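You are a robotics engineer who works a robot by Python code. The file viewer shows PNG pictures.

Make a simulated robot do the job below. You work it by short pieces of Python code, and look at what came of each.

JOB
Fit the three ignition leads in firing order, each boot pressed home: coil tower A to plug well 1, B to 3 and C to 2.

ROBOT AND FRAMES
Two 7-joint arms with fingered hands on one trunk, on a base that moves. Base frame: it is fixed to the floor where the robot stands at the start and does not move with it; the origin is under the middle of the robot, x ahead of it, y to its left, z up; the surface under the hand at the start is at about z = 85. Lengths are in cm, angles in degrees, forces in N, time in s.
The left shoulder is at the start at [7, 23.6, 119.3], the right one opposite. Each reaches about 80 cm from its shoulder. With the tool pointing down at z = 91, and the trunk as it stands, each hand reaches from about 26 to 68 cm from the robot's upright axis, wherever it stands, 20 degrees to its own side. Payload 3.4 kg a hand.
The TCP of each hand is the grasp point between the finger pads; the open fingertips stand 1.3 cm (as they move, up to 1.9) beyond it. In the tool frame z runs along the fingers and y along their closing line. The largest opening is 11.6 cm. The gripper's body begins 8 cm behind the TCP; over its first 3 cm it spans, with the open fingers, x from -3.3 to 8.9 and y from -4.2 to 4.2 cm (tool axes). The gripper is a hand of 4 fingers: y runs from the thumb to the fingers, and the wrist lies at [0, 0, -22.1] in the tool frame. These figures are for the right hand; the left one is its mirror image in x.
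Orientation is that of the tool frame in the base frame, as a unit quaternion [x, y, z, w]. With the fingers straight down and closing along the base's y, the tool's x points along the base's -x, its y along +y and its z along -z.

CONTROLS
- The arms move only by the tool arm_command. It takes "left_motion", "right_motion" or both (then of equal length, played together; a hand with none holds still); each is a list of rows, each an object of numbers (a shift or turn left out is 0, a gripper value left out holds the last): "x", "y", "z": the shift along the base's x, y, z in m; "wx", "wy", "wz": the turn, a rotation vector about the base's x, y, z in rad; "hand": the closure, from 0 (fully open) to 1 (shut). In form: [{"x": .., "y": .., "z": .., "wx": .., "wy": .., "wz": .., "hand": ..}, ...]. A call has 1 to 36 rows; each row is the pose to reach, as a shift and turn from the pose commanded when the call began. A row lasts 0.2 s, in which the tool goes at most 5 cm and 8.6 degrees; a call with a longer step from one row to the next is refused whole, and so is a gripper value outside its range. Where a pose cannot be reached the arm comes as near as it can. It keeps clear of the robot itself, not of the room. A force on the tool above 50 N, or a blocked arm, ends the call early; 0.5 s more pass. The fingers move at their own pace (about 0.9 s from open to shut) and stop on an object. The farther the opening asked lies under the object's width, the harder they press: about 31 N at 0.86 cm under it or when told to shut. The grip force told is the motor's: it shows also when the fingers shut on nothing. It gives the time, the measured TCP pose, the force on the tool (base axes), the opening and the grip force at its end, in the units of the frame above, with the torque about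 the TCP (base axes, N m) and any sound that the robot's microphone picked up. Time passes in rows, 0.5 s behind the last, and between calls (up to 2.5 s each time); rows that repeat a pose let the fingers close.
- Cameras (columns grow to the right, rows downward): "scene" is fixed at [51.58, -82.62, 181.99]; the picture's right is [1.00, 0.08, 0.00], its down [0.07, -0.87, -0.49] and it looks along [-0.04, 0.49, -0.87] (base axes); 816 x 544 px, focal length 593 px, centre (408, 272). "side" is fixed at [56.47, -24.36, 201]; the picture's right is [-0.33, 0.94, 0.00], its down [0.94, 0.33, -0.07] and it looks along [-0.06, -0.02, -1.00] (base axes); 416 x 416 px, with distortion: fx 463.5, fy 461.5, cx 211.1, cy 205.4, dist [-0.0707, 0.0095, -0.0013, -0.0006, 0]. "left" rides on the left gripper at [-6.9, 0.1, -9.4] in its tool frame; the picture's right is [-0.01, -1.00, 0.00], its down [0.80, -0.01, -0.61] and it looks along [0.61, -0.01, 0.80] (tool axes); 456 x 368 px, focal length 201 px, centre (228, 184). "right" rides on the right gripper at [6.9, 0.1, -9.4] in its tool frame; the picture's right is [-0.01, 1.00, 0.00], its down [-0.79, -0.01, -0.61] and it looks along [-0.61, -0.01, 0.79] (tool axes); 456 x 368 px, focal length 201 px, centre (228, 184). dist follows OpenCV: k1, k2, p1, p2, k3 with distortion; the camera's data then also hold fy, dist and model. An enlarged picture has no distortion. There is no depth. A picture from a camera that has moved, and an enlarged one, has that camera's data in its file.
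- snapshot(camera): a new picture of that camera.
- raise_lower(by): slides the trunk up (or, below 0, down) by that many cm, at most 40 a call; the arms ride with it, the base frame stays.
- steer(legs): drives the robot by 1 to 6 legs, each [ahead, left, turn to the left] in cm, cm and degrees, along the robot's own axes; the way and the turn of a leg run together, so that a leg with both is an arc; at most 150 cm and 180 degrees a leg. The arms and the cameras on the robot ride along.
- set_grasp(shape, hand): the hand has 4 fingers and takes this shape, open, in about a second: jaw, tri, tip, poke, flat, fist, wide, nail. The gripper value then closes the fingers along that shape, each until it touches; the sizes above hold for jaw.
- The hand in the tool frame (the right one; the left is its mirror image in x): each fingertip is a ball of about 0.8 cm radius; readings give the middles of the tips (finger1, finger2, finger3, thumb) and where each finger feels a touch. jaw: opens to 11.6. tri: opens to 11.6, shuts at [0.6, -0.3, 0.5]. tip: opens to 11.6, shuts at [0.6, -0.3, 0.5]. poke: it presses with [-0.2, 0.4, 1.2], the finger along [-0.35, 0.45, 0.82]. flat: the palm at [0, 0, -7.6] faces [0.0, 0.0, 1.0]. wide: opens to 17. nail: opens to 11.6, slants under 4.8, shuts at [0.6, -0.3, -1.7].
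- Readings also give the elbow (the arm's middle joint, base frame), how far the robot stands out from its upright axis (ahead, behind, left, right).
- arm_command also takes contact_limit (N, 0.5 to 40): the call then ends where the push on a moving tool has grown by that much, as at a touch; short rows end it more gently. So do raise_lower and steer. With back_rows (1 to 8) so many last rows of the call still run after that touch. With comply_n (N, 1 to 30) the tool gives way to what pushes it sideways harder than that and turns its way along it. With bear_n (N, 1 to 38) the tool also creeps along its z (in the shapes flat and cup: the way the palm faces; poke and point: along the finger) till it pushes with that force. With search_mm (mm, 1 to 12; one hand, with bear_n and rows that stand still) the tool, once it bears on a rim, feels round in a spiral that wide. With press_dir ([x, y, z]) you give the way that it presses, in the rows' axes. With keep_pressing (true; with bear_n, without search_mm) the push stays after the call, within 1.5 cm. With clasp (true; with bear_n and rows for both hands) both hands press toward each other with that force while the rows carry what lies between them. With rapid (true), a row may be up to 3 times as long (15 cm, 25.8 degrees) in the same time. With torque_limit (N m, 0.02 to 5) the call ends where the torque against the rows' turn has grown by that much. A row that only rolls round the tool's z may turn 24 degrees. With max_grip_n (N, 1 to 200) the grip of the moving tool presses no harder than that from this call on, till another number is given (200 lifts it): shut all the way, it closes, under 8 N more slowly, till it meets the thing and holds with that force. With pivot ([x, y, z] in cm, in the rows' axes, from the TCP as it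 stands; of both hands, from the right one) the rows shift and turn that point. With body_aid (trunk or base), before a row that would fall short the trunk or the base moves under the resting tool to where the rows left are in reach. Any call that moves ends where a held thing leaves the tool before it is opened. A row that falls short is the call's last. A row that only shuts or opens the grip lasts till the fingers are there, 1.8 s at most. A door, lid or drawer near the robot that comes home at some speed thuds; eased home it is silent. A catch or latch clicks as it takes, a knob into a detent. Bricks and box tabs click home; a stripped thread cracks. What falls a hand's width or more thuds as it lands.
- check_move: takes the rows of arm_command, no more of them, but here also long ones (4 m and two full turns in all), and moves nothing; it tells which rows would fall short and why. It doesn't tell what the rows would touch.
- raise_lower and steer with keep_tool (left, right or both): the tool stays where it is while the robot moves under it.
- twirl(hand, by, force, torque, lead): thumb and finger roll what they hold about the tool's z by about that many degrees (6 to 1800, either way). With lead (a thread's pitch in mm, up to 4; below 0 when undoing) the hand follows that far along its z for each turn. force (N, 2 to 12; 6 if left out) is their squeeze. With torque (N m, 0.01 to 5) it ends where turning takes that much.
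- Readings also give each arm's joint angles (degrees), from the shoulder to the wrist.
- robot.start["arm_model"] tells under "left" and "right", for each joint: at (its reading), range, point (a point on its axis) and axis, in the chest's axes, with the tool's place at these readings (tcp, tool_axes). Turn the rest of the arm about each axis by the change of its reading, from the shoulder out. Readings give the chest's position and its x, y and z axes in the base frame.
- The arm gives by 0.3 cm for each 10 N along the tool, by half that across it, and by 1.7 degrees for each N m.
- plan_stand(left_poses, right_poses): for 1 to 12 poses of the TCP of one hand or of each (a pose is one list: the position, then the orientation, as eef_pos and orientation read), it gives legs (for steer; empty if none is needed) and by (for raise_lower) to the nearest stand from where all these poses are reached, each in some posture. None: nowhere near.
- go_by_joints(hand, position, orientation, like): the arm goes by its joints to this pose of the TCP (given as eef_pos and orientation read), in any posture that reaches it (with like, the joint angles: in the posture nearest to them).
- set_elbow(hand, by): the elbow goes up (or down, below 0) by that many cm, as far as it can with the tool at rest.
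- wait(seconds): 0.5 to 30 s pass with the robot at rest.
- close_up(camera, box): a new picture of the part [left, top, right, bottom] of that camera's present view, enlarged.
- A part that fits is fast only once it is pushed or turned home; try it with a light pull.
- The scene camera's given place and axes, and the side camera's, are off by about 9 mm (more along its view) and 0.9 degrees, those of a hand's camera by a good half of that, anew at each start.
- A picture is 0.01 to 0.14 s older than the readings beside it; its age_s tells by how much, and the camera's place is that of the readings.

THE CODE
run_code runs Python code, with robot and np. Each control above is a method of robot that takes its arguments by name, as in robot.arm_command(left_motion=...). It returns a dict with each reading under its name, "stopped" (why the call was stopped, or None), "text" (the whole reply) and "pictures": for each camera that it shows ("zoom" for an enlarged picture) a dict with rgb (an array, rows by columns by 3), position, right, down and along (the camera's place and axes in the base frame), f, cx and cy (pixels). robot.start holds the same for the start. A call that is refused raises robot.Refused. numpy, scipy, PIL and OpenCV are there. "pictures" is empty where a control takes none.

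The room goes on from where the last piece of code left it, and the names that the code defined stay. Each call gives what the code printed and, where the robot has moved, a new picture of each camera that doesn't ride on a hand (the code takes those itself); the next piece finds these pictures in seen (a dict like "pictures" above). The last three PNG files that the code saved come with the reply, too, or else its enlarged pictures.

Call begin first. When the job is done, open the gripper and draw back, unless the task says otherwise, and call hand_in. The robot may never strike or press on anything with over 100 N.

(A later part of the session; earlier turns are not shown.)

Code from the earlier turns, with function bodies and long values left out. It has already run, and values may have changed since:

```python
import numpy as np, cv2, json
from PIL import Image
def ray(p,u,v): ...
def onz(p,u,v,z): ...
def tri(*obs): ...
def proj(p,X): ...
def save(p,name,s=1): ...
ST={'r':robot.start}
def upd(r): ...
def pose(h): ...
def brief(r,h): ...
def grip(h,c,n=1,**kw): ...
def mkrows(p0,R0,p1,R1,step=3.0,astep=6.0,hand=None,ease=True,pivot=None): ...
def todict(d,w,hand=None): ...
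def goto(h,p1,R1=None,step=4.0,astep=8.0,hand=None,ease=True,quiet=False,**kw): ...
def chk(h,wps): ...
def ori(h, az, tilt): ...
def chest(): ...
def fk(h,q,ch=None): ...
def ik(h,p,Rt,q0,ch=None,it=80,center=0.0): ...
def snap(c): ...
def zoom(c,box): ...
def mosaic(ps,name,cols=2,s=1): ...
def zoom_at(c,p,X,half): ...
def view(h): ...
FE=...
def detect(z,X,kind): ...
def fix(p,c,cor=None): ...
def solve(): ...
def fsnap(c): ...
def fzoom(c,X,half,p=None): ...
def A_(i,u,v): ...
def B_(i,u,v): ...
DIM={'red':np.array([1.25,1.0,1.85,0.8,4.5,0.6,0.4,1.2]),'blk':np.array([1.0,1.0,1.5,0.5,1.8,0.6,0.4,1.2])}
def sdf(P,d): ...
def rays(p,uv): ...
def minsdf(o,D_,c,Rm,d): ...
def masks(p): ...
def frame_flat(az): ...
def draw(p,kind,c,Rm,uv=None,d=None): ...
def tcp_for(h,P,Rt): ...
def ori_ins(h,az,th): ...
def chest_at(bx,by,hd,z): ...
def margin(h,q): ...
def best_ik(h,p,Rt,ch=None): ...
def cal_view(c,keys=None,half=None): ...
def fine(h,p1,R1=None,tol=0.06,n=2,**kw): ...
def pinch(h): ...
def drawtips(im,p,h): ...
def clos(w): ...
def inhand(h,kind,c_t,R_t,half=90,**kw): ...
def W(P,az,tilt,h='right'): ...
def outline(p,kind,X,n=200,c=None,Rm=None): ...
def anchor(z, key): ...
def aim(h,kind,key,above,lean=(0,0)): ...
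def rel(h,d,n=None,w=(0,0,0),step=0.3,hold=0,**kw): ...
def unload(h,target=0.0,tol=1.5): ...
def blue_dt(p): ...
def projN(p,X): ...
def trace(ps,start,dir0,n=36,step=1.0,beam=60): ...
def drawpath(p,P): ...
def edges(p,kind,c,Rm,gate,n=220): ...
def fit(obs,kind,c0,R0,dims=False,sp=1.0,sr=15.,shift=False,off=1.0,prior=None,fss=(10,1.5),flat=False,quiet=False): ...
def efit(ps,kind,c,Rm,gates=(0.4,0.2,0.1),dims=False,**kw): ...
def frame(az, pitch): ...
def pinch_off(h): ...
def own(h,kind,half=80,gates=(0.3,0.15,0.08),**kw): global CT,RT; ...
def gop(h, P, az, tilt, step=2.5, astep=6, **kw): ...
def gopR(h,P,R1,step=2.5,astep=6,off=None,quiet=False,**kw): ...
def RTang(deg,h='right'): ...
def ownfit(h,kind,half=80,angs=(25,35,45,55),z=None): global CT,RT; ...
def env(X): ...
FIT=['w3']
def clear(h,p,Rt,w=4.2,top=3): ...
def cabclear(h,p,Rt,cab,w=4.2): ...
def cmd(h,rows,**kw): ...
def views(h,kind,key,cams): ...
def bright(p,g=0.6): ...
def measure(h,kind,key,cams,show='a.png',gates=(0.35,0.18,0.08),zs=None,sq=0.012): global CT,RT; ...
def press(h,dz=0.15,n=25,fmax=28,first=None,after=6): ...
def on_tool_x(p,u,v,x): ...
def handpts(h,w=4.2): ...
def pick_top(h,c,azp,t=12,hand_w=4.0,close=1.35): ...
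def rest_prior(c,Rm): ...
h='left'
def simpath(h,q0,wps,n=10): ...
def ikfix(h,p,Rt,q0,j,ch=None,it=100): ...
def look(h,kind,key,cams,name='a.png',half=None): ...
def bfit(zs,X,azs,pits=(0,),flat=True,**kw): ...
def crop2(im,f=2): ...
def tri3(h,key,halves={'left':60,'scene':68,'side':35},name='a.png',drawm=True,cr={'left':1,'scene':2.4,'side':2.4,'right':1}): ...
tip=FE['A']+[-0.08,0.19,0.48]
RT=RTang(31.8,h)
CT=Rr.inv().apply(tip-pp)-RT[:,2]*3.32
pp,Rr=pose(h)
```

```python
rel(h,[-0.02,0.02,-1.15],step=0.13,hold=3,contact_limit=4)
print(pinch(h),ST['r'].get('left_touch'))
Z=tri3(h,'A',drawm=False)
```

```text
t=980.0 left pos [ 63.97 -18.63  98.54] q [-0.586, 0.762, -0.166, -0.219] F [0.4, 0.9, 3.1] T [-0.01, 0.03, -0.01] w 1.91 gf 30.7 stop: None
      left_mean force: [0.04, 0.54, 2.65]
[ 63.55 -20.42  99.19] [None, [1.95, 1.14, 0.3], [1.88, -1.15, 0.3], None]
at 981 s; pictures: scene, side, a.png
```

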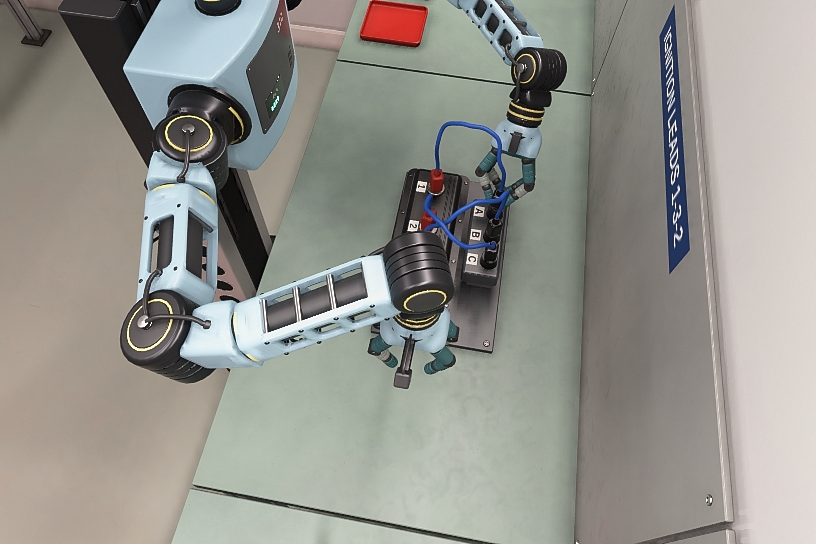

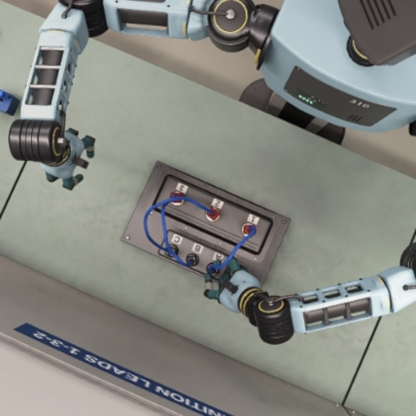

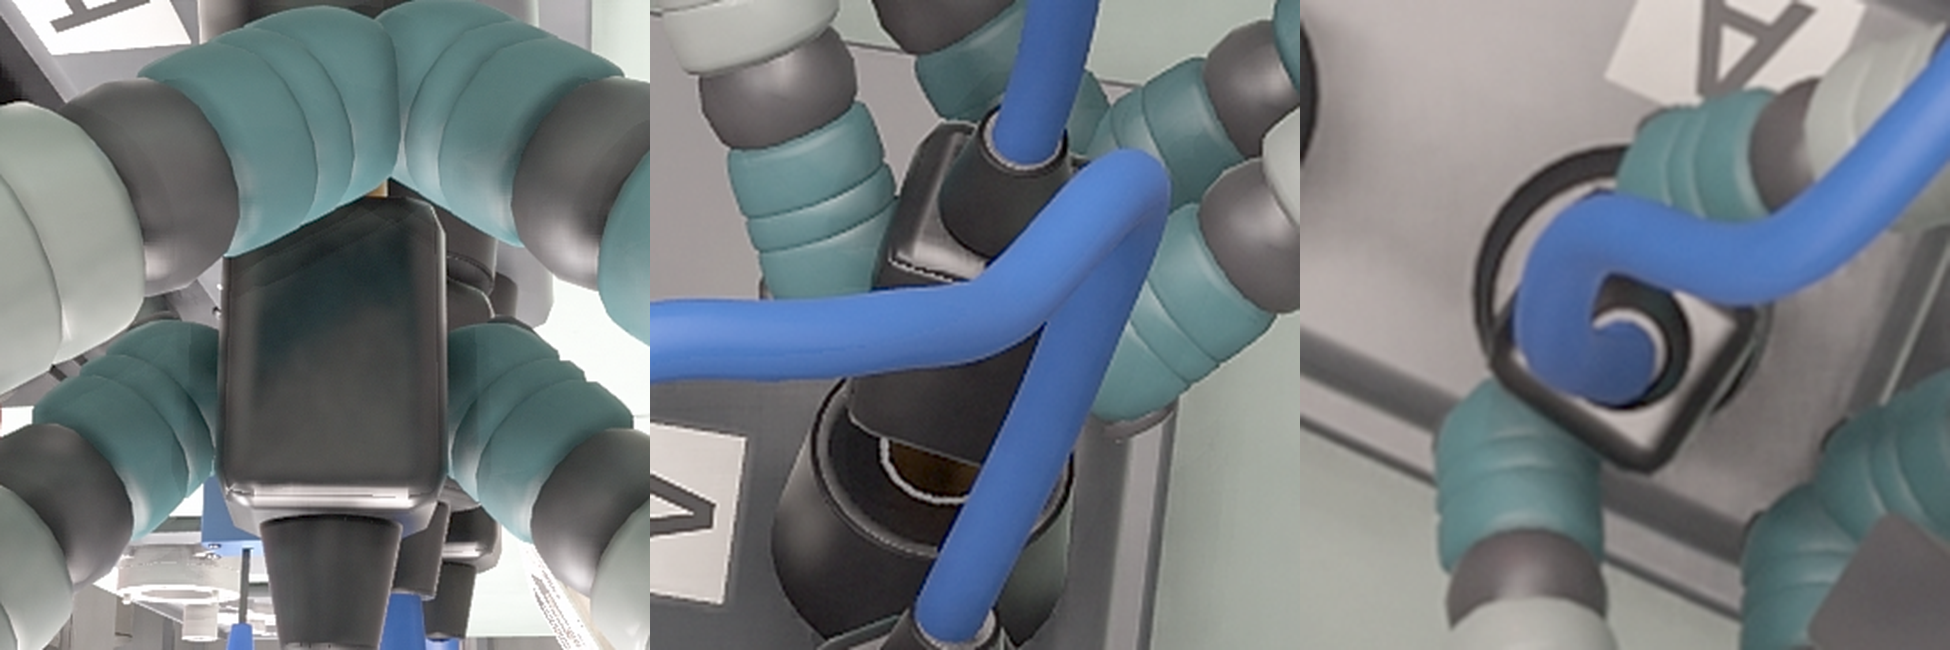

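```python
r=grip(h,1.0,n=2);print(r['left_finger_force'],r['left_width'],r.get('left_touch'))
r=press(h,dz=0.2,fmax=25,after=5)
print(r.get('left_touch'))
Z=tri3(h,'A',drawm=False)
```

```text
30.9 1.91 [None, [1.9, 1.05, 0.33], [1.86, -1.17, 0.4], None]
  pinch [ 63.51 -20.34  99.11] F [0.02, 0.11, 4.09] T [-0.07, 0.01, 0.01] w 1.91 
  pinch [ 63.47 -20.29  98.68] F [-0.28, 0.61, 3.21] T [-0.02, 0.02, 0.02] w 1.91 
  pinch [ 63.52 -20.41  98.72] F [0.07, 0.35, 3.62] T [-0.04, 0.03, 0.01] w 1.91 
  pinch [ 63.27 -20.4   98.63] F [-0.1, 0.6, 5.3] T [-0.06, 0.05, 0.02] w 1.91 
  pinch [ 63.49 -20.33  98.5 ] F [-0.38, 0.26, 8.03] T [-0.13, 0.07, -0.01] w 1.91 
  pinch [ 63.46 -20.43  98.4 ] F [-0.64, 0.7, 9.9] T [-0.17, 0.08, 0.02] w 1.93 
  pinch [ 63.49 -20.49  98.41] F [-0.26, 0.27, 12.02] T [-0.2, 0.06, 0.01] w 1.93 
  pinch [ 63.64 -20.43  98.02] F [-0.18, 0.6, 11.74] T [-0.16, 0.07, -0.02] w 1.93 ['heard: snap']
  pinch [ 63.54 -20.43  97.91] F [0.33, 0.35, 12.13] T [-0.2, 0.06, 0.0] w 1.93 
  pinch [ 63.55 -20.41  97.87] F [-0.9, 0.25, 16.34] T [-0.25, 0.11, -0.05] w 1.94 
  pinch [ 63.4  -20.32  97.81] F [0.13, 0.26, 19.13] T [-0.28, 0.08, -0.01] w 1.94 
  pinch [ 63.39 -20.31  97.79] F [0.41, 0.32, 21.55] T [-0.35, 0.13, 0.04] w 1.94 
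  pinch [ 63.51 -20.29  97.78] F [0.58, -0.7, 27.58] T [-0.4, 0.15, 0.0] w 1.94 
[None, [1.96, 1.11, 0.27], [1.89, -1.07, 0.34], None]
at 1004 s; pictures: scene, side, a.png
```

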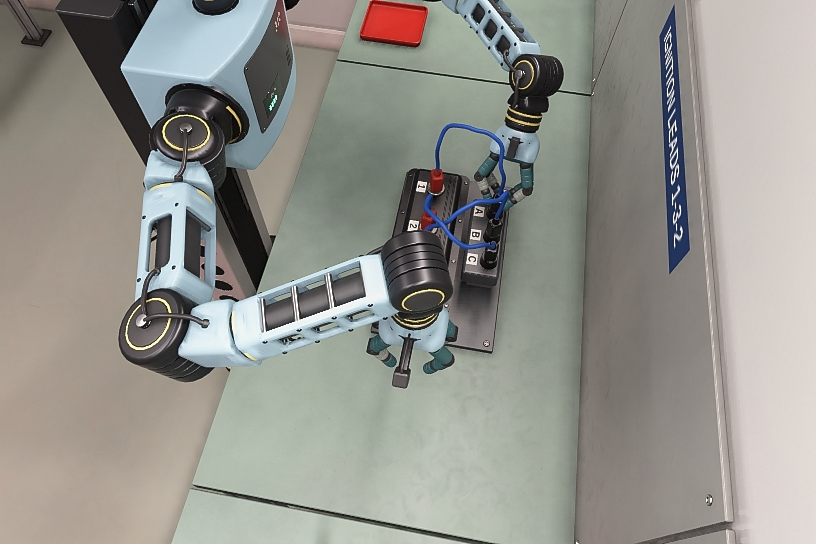

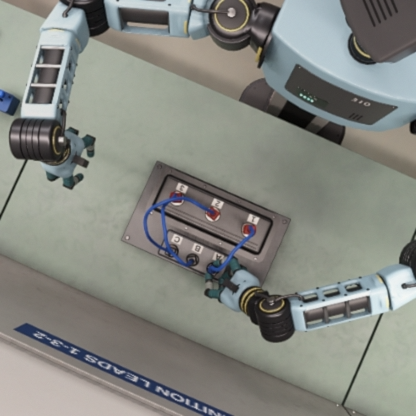

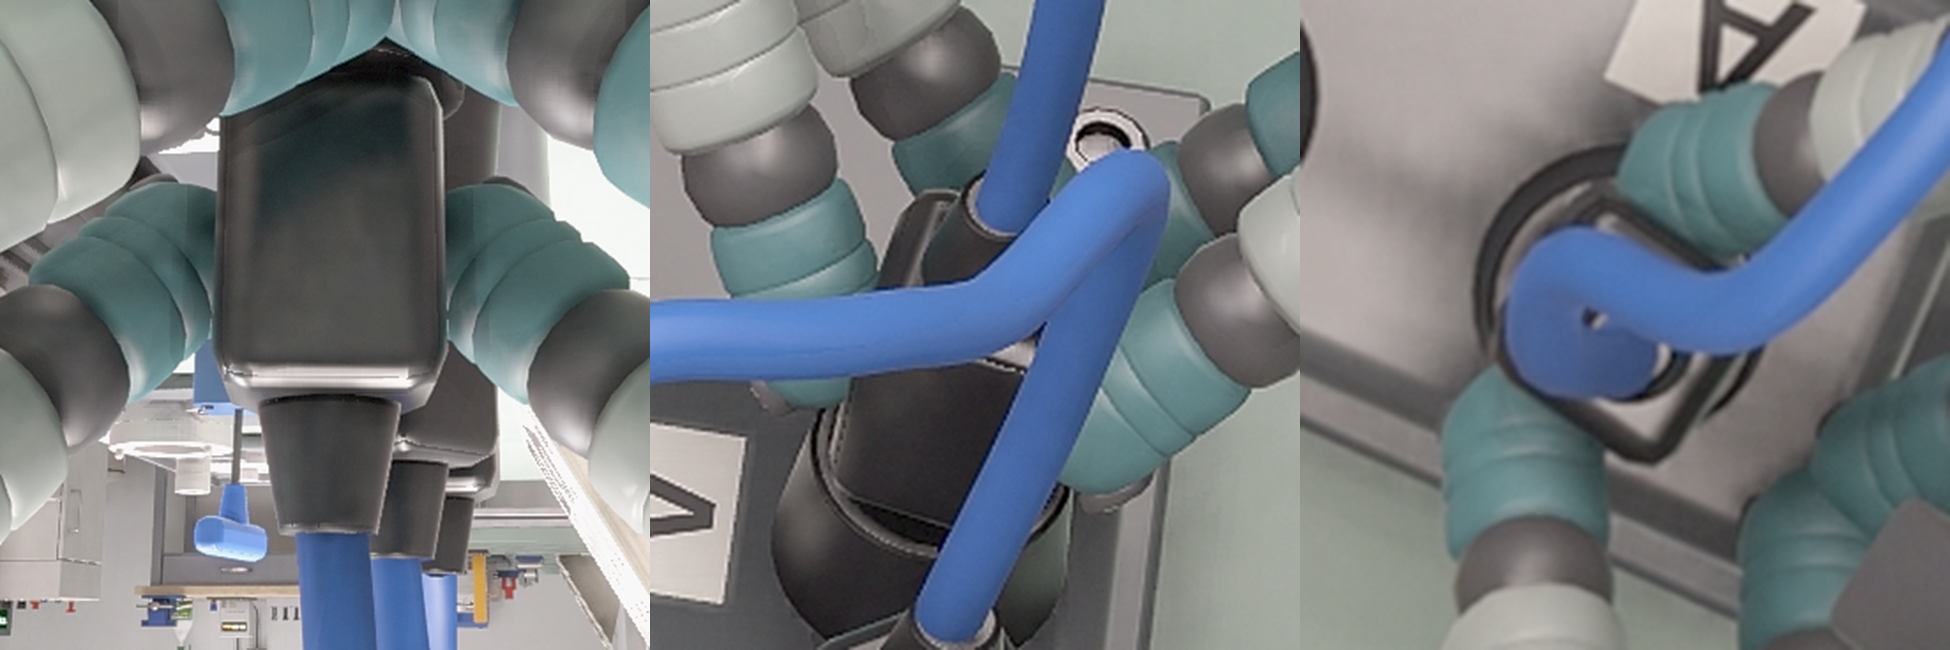

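```python
unload(h);unload(h,-5);unload(h,0)
r=cmd(h,[{'hand':clos(w)} for w in (1.0,1.8,2.4,3.0,3.6,3.6)]);brief(r,h)
a_=np.array([np.cos(np.radians(75)),np.sin(np.radians(75)),0])
P_=pinch(h);R0=pose(h)[1]
gopR(h,P_+a_*2.8+[0,0,1.5],R0,step=0.6,contact_limit=4)
FIT.append('A')
gopR(h,P_+a_*7+[0,1,3],R0,step=1.2,contact_limit=4)
```

```text
pinch [ 63.51 -20.43  97.89] F [-0.11, -0.46, 14.86] []
  pinch [ 63.49 -20.27  97.82] F [-0.58, -0.15, 3.07] []
  pinch [ 63.49 -20.28  97.84] F [-0.22, 1.04, -0.27] []
  pinch [ 63.44 -20.47  97.96] F [-1.19, 1.52, -5.38] []
  pinch [ 63.44 -20.47  97.93] F [-0.44, 1.91, -0.9] []
t=1018.9 left pos [ 64.05 -18.58  97.24] q [-0.586, 0.762, -0.166, -0.22] F [-0.7, -0.3, 0.0] T [-0.02, -0.01, 0.02] w 3.57 gf 0.0 stop: None
t=1021.2 pinch [ 64.27 -17.72  99.33] F [1.2, 0.9, -0.1] w 3.6 gf 0.0 aerr 0.0 [ 88  19 -90  70 -66  68  35] None 
t=1024.0 pinch [ 65.31 -12.58 100.85] F [-0.8, 0.2, 0.3] w 3.6 gf 0.1 aerr 0.0 [ 89  26 -89  73 -64  72  32] None
at 1024 s; pictures: scene, side
```

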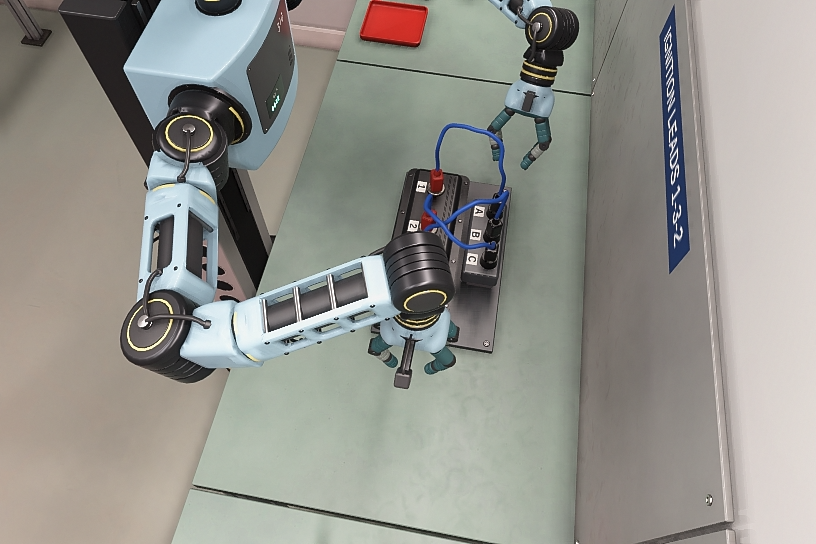

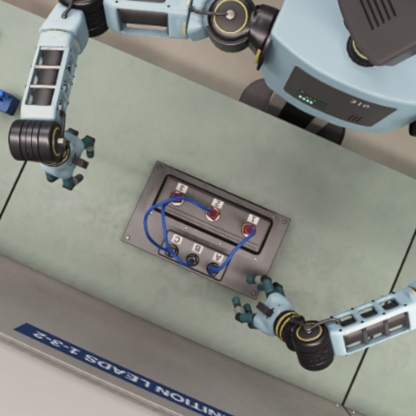

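```python
gop(h,np.array([66,-4,101.]),62,-32,step=2,hand=clos(8))
l=fsnap('left')
ims=[bright(fzoom('left',FE[k]+[0,0,1.2],38)) for k in ('A','w1','w2')]
ims=[np.array(i['rgb'] if isinstance(i,dict) else i)[::-1,::-1] for i in ims]
mosaic([np.array(l['rgb'])[::-1,::-1]]+ims,'a.png',2,1.8)
```

```text
t=1025.7 pinch [ 66.05  -3.98 101.41] F [0.6, 0.1, -0.3] w 8.09 gf 0.0 aerr 0.1 [ 88  31 -86  65 -61  86   9] None
at 1026 s; pictures: scene, side, a.png
```

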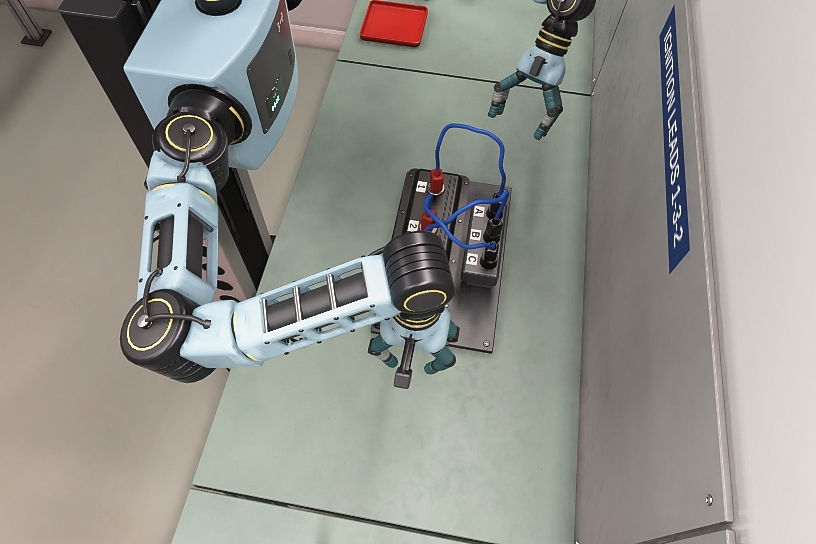

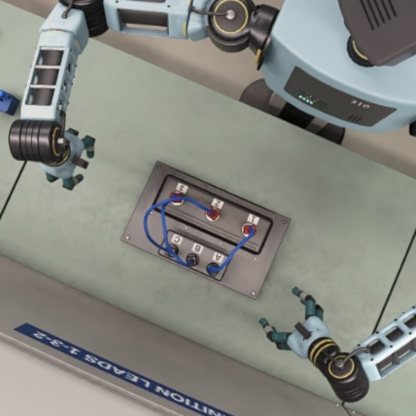

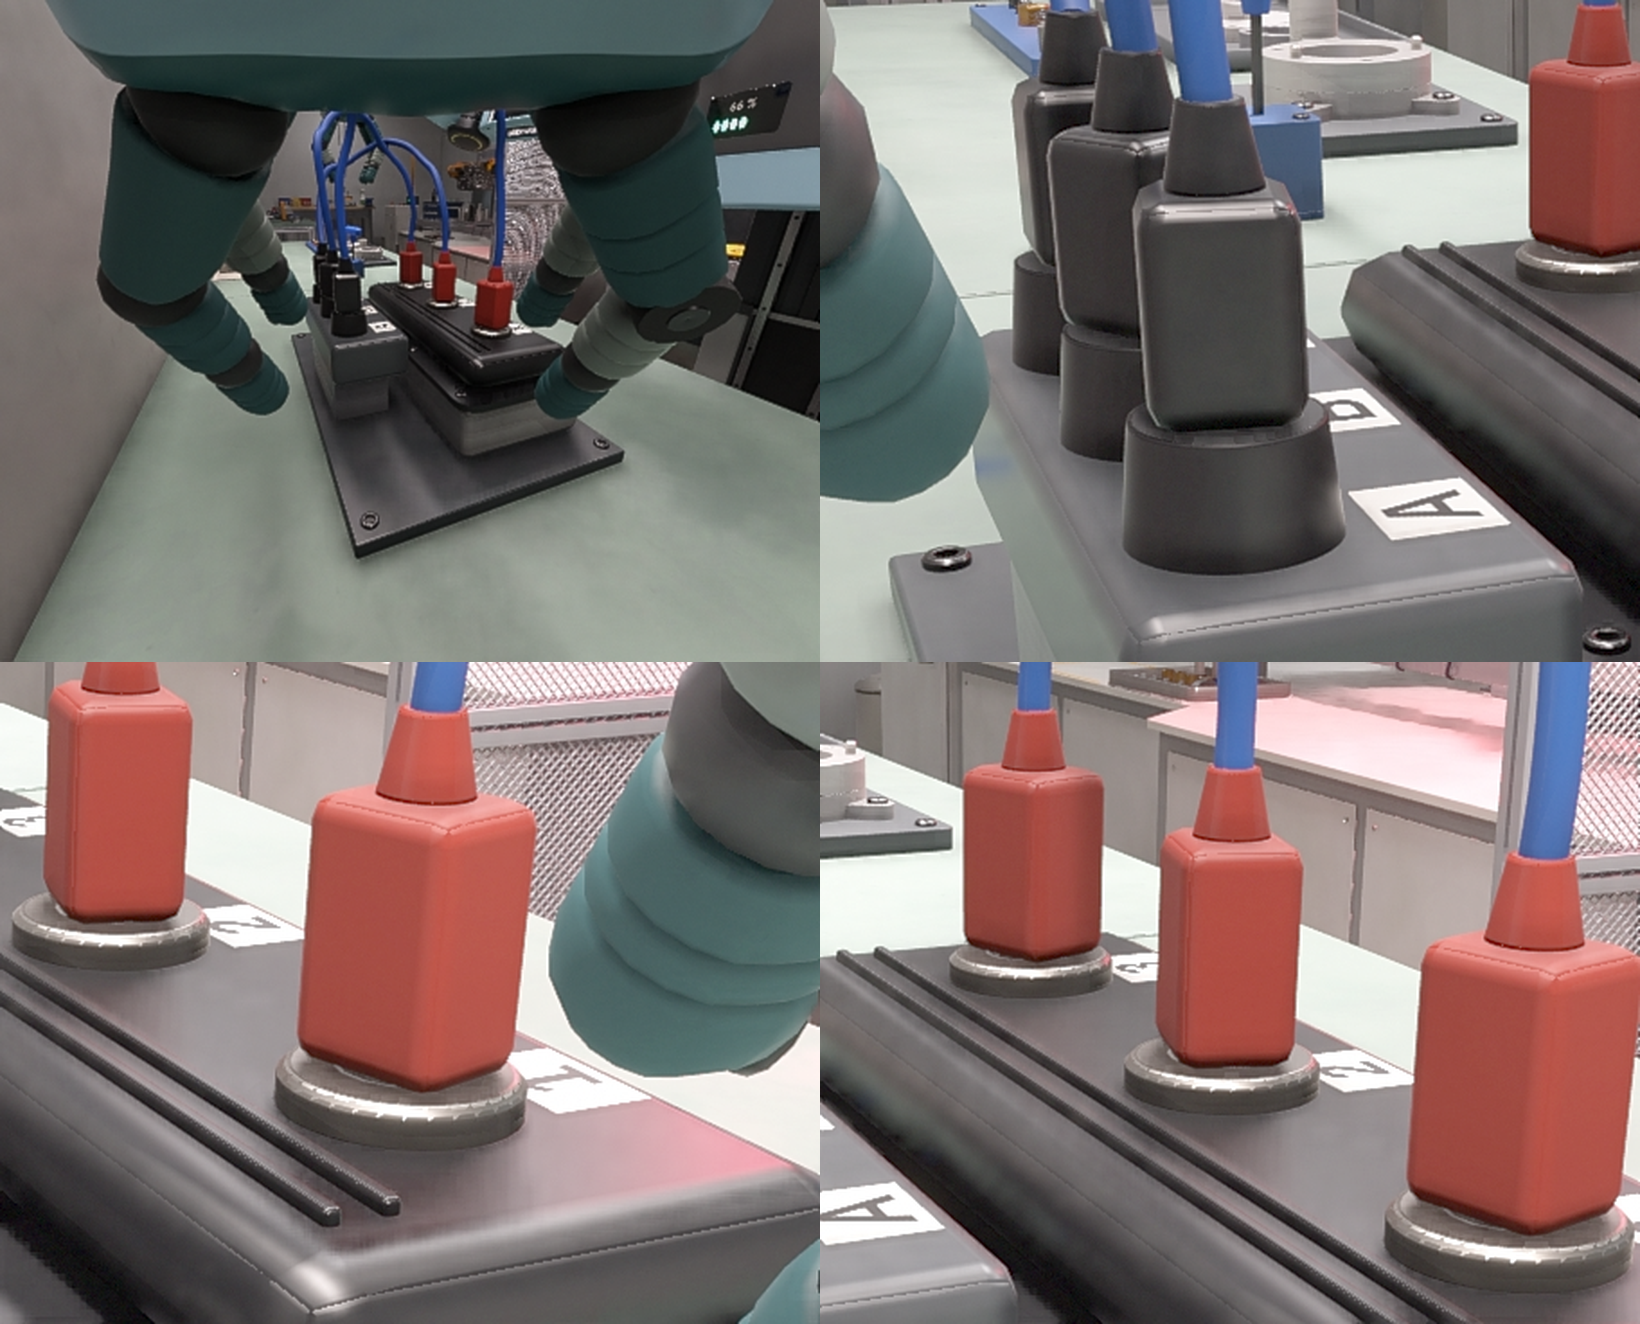

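```python
gop('left',np.array([55,22,106.]),50,0,step=2.5,hand=0.0)
p,Rq=pose('right')
goto('right',p+[-6,-5,3],Rq,step=2,hand=0.0)
r=robot.wait(seconds=3);upd(r);print(r['left_width'],r['right_width'],r['left_force'],r['right_force'],[l for l in r['text'].split('\n') if l.startswith('heard')])
X=np.array([57,-26,101.])
a=fzoom('side',X,62);b=fzoom('scene',X+[0,0,2],125)
mosaic([np.array(Image.fromarray(np.asarray(a['rgb']).astype(np.uint8)).resize((760,760),Image.LANCZOS)),np.array(Image.fromarray(np.asarray(b['rgb']).astype(np.uint8)[:,130:690]).resize((782,760),Image.LANCZOS))],'a.png',2,1.2)
```

```text
t=1029.8 pinch [ 54.89  22.04 105.9 ] F [0.4, 1.0, 0.3] w 11.53 gf 0.0 aerr 0.3 [105  77 -90 111 -82 102  -1] None 
t=1031.6 right pos [ 45.26 -59.07 111.44] q [-0.675, 0.738, 0.0, 0.001] F [-0.1, -0.9, 0.5] T [-0.01, -0.01, 0.0] w 11.59 gf 0.1 stop: None
   err [ 0.08 -0.1  -0.03] 0.1 deg joints [78.7, 91.6, -53.0, 101.9, -84.1, 114.8, 12.7]
11.53 11.59 [-0.3, -0.2, 0.3] [-0.8, 0.3, -0.2] []
at 1035 s; pictures: scene, side, a.png
```

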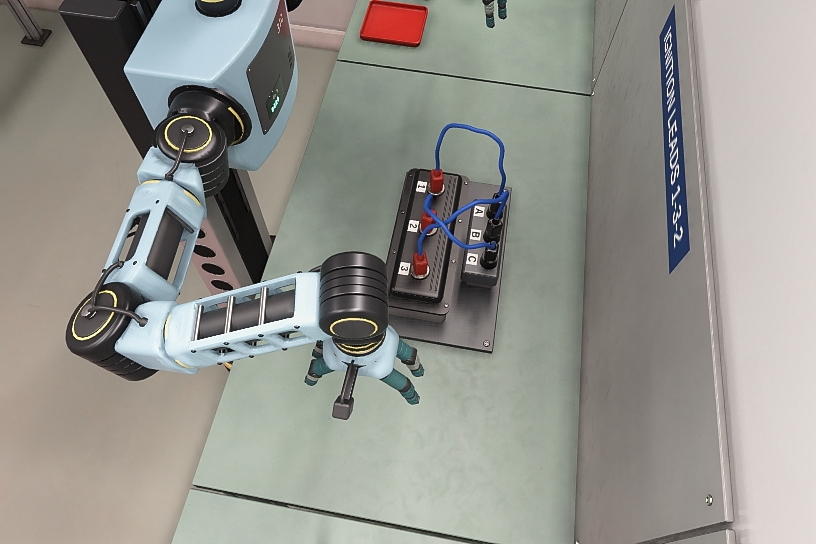

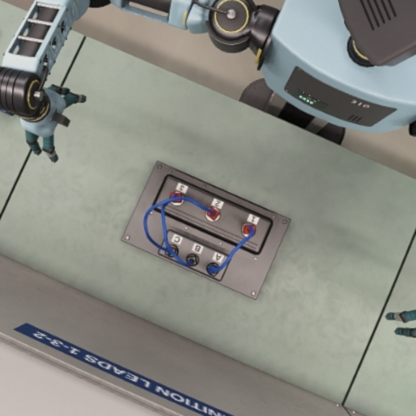

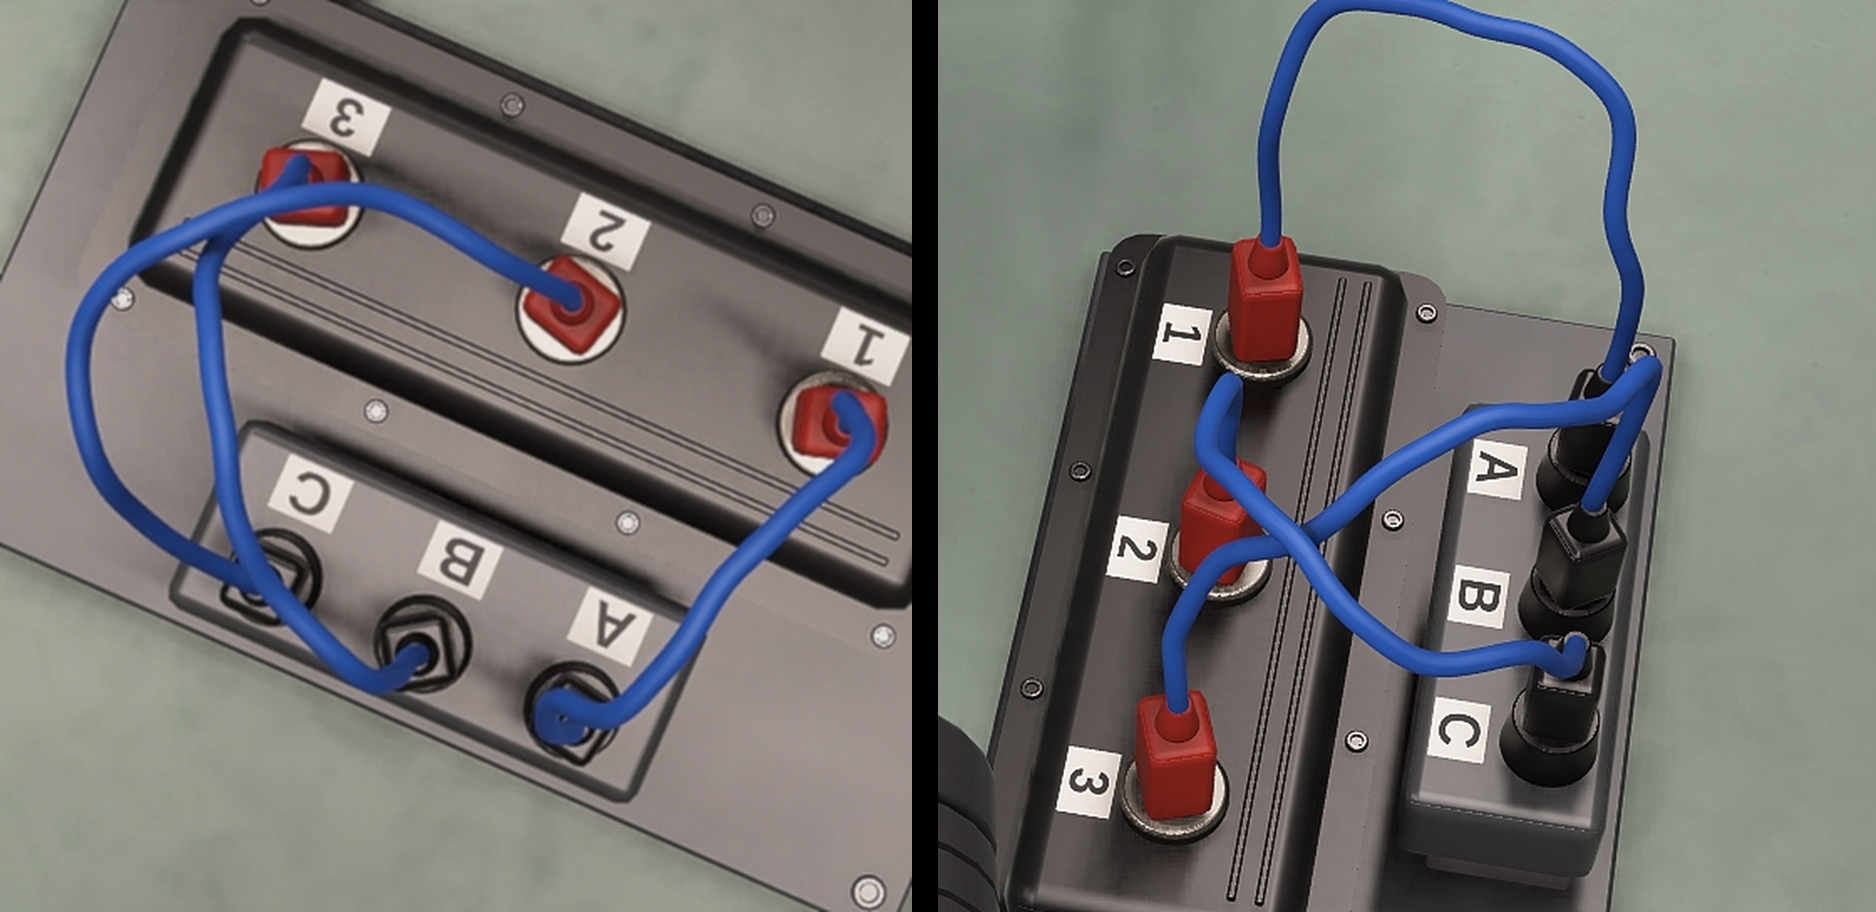

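Request:
hand_in()

```text
Handed in.
```

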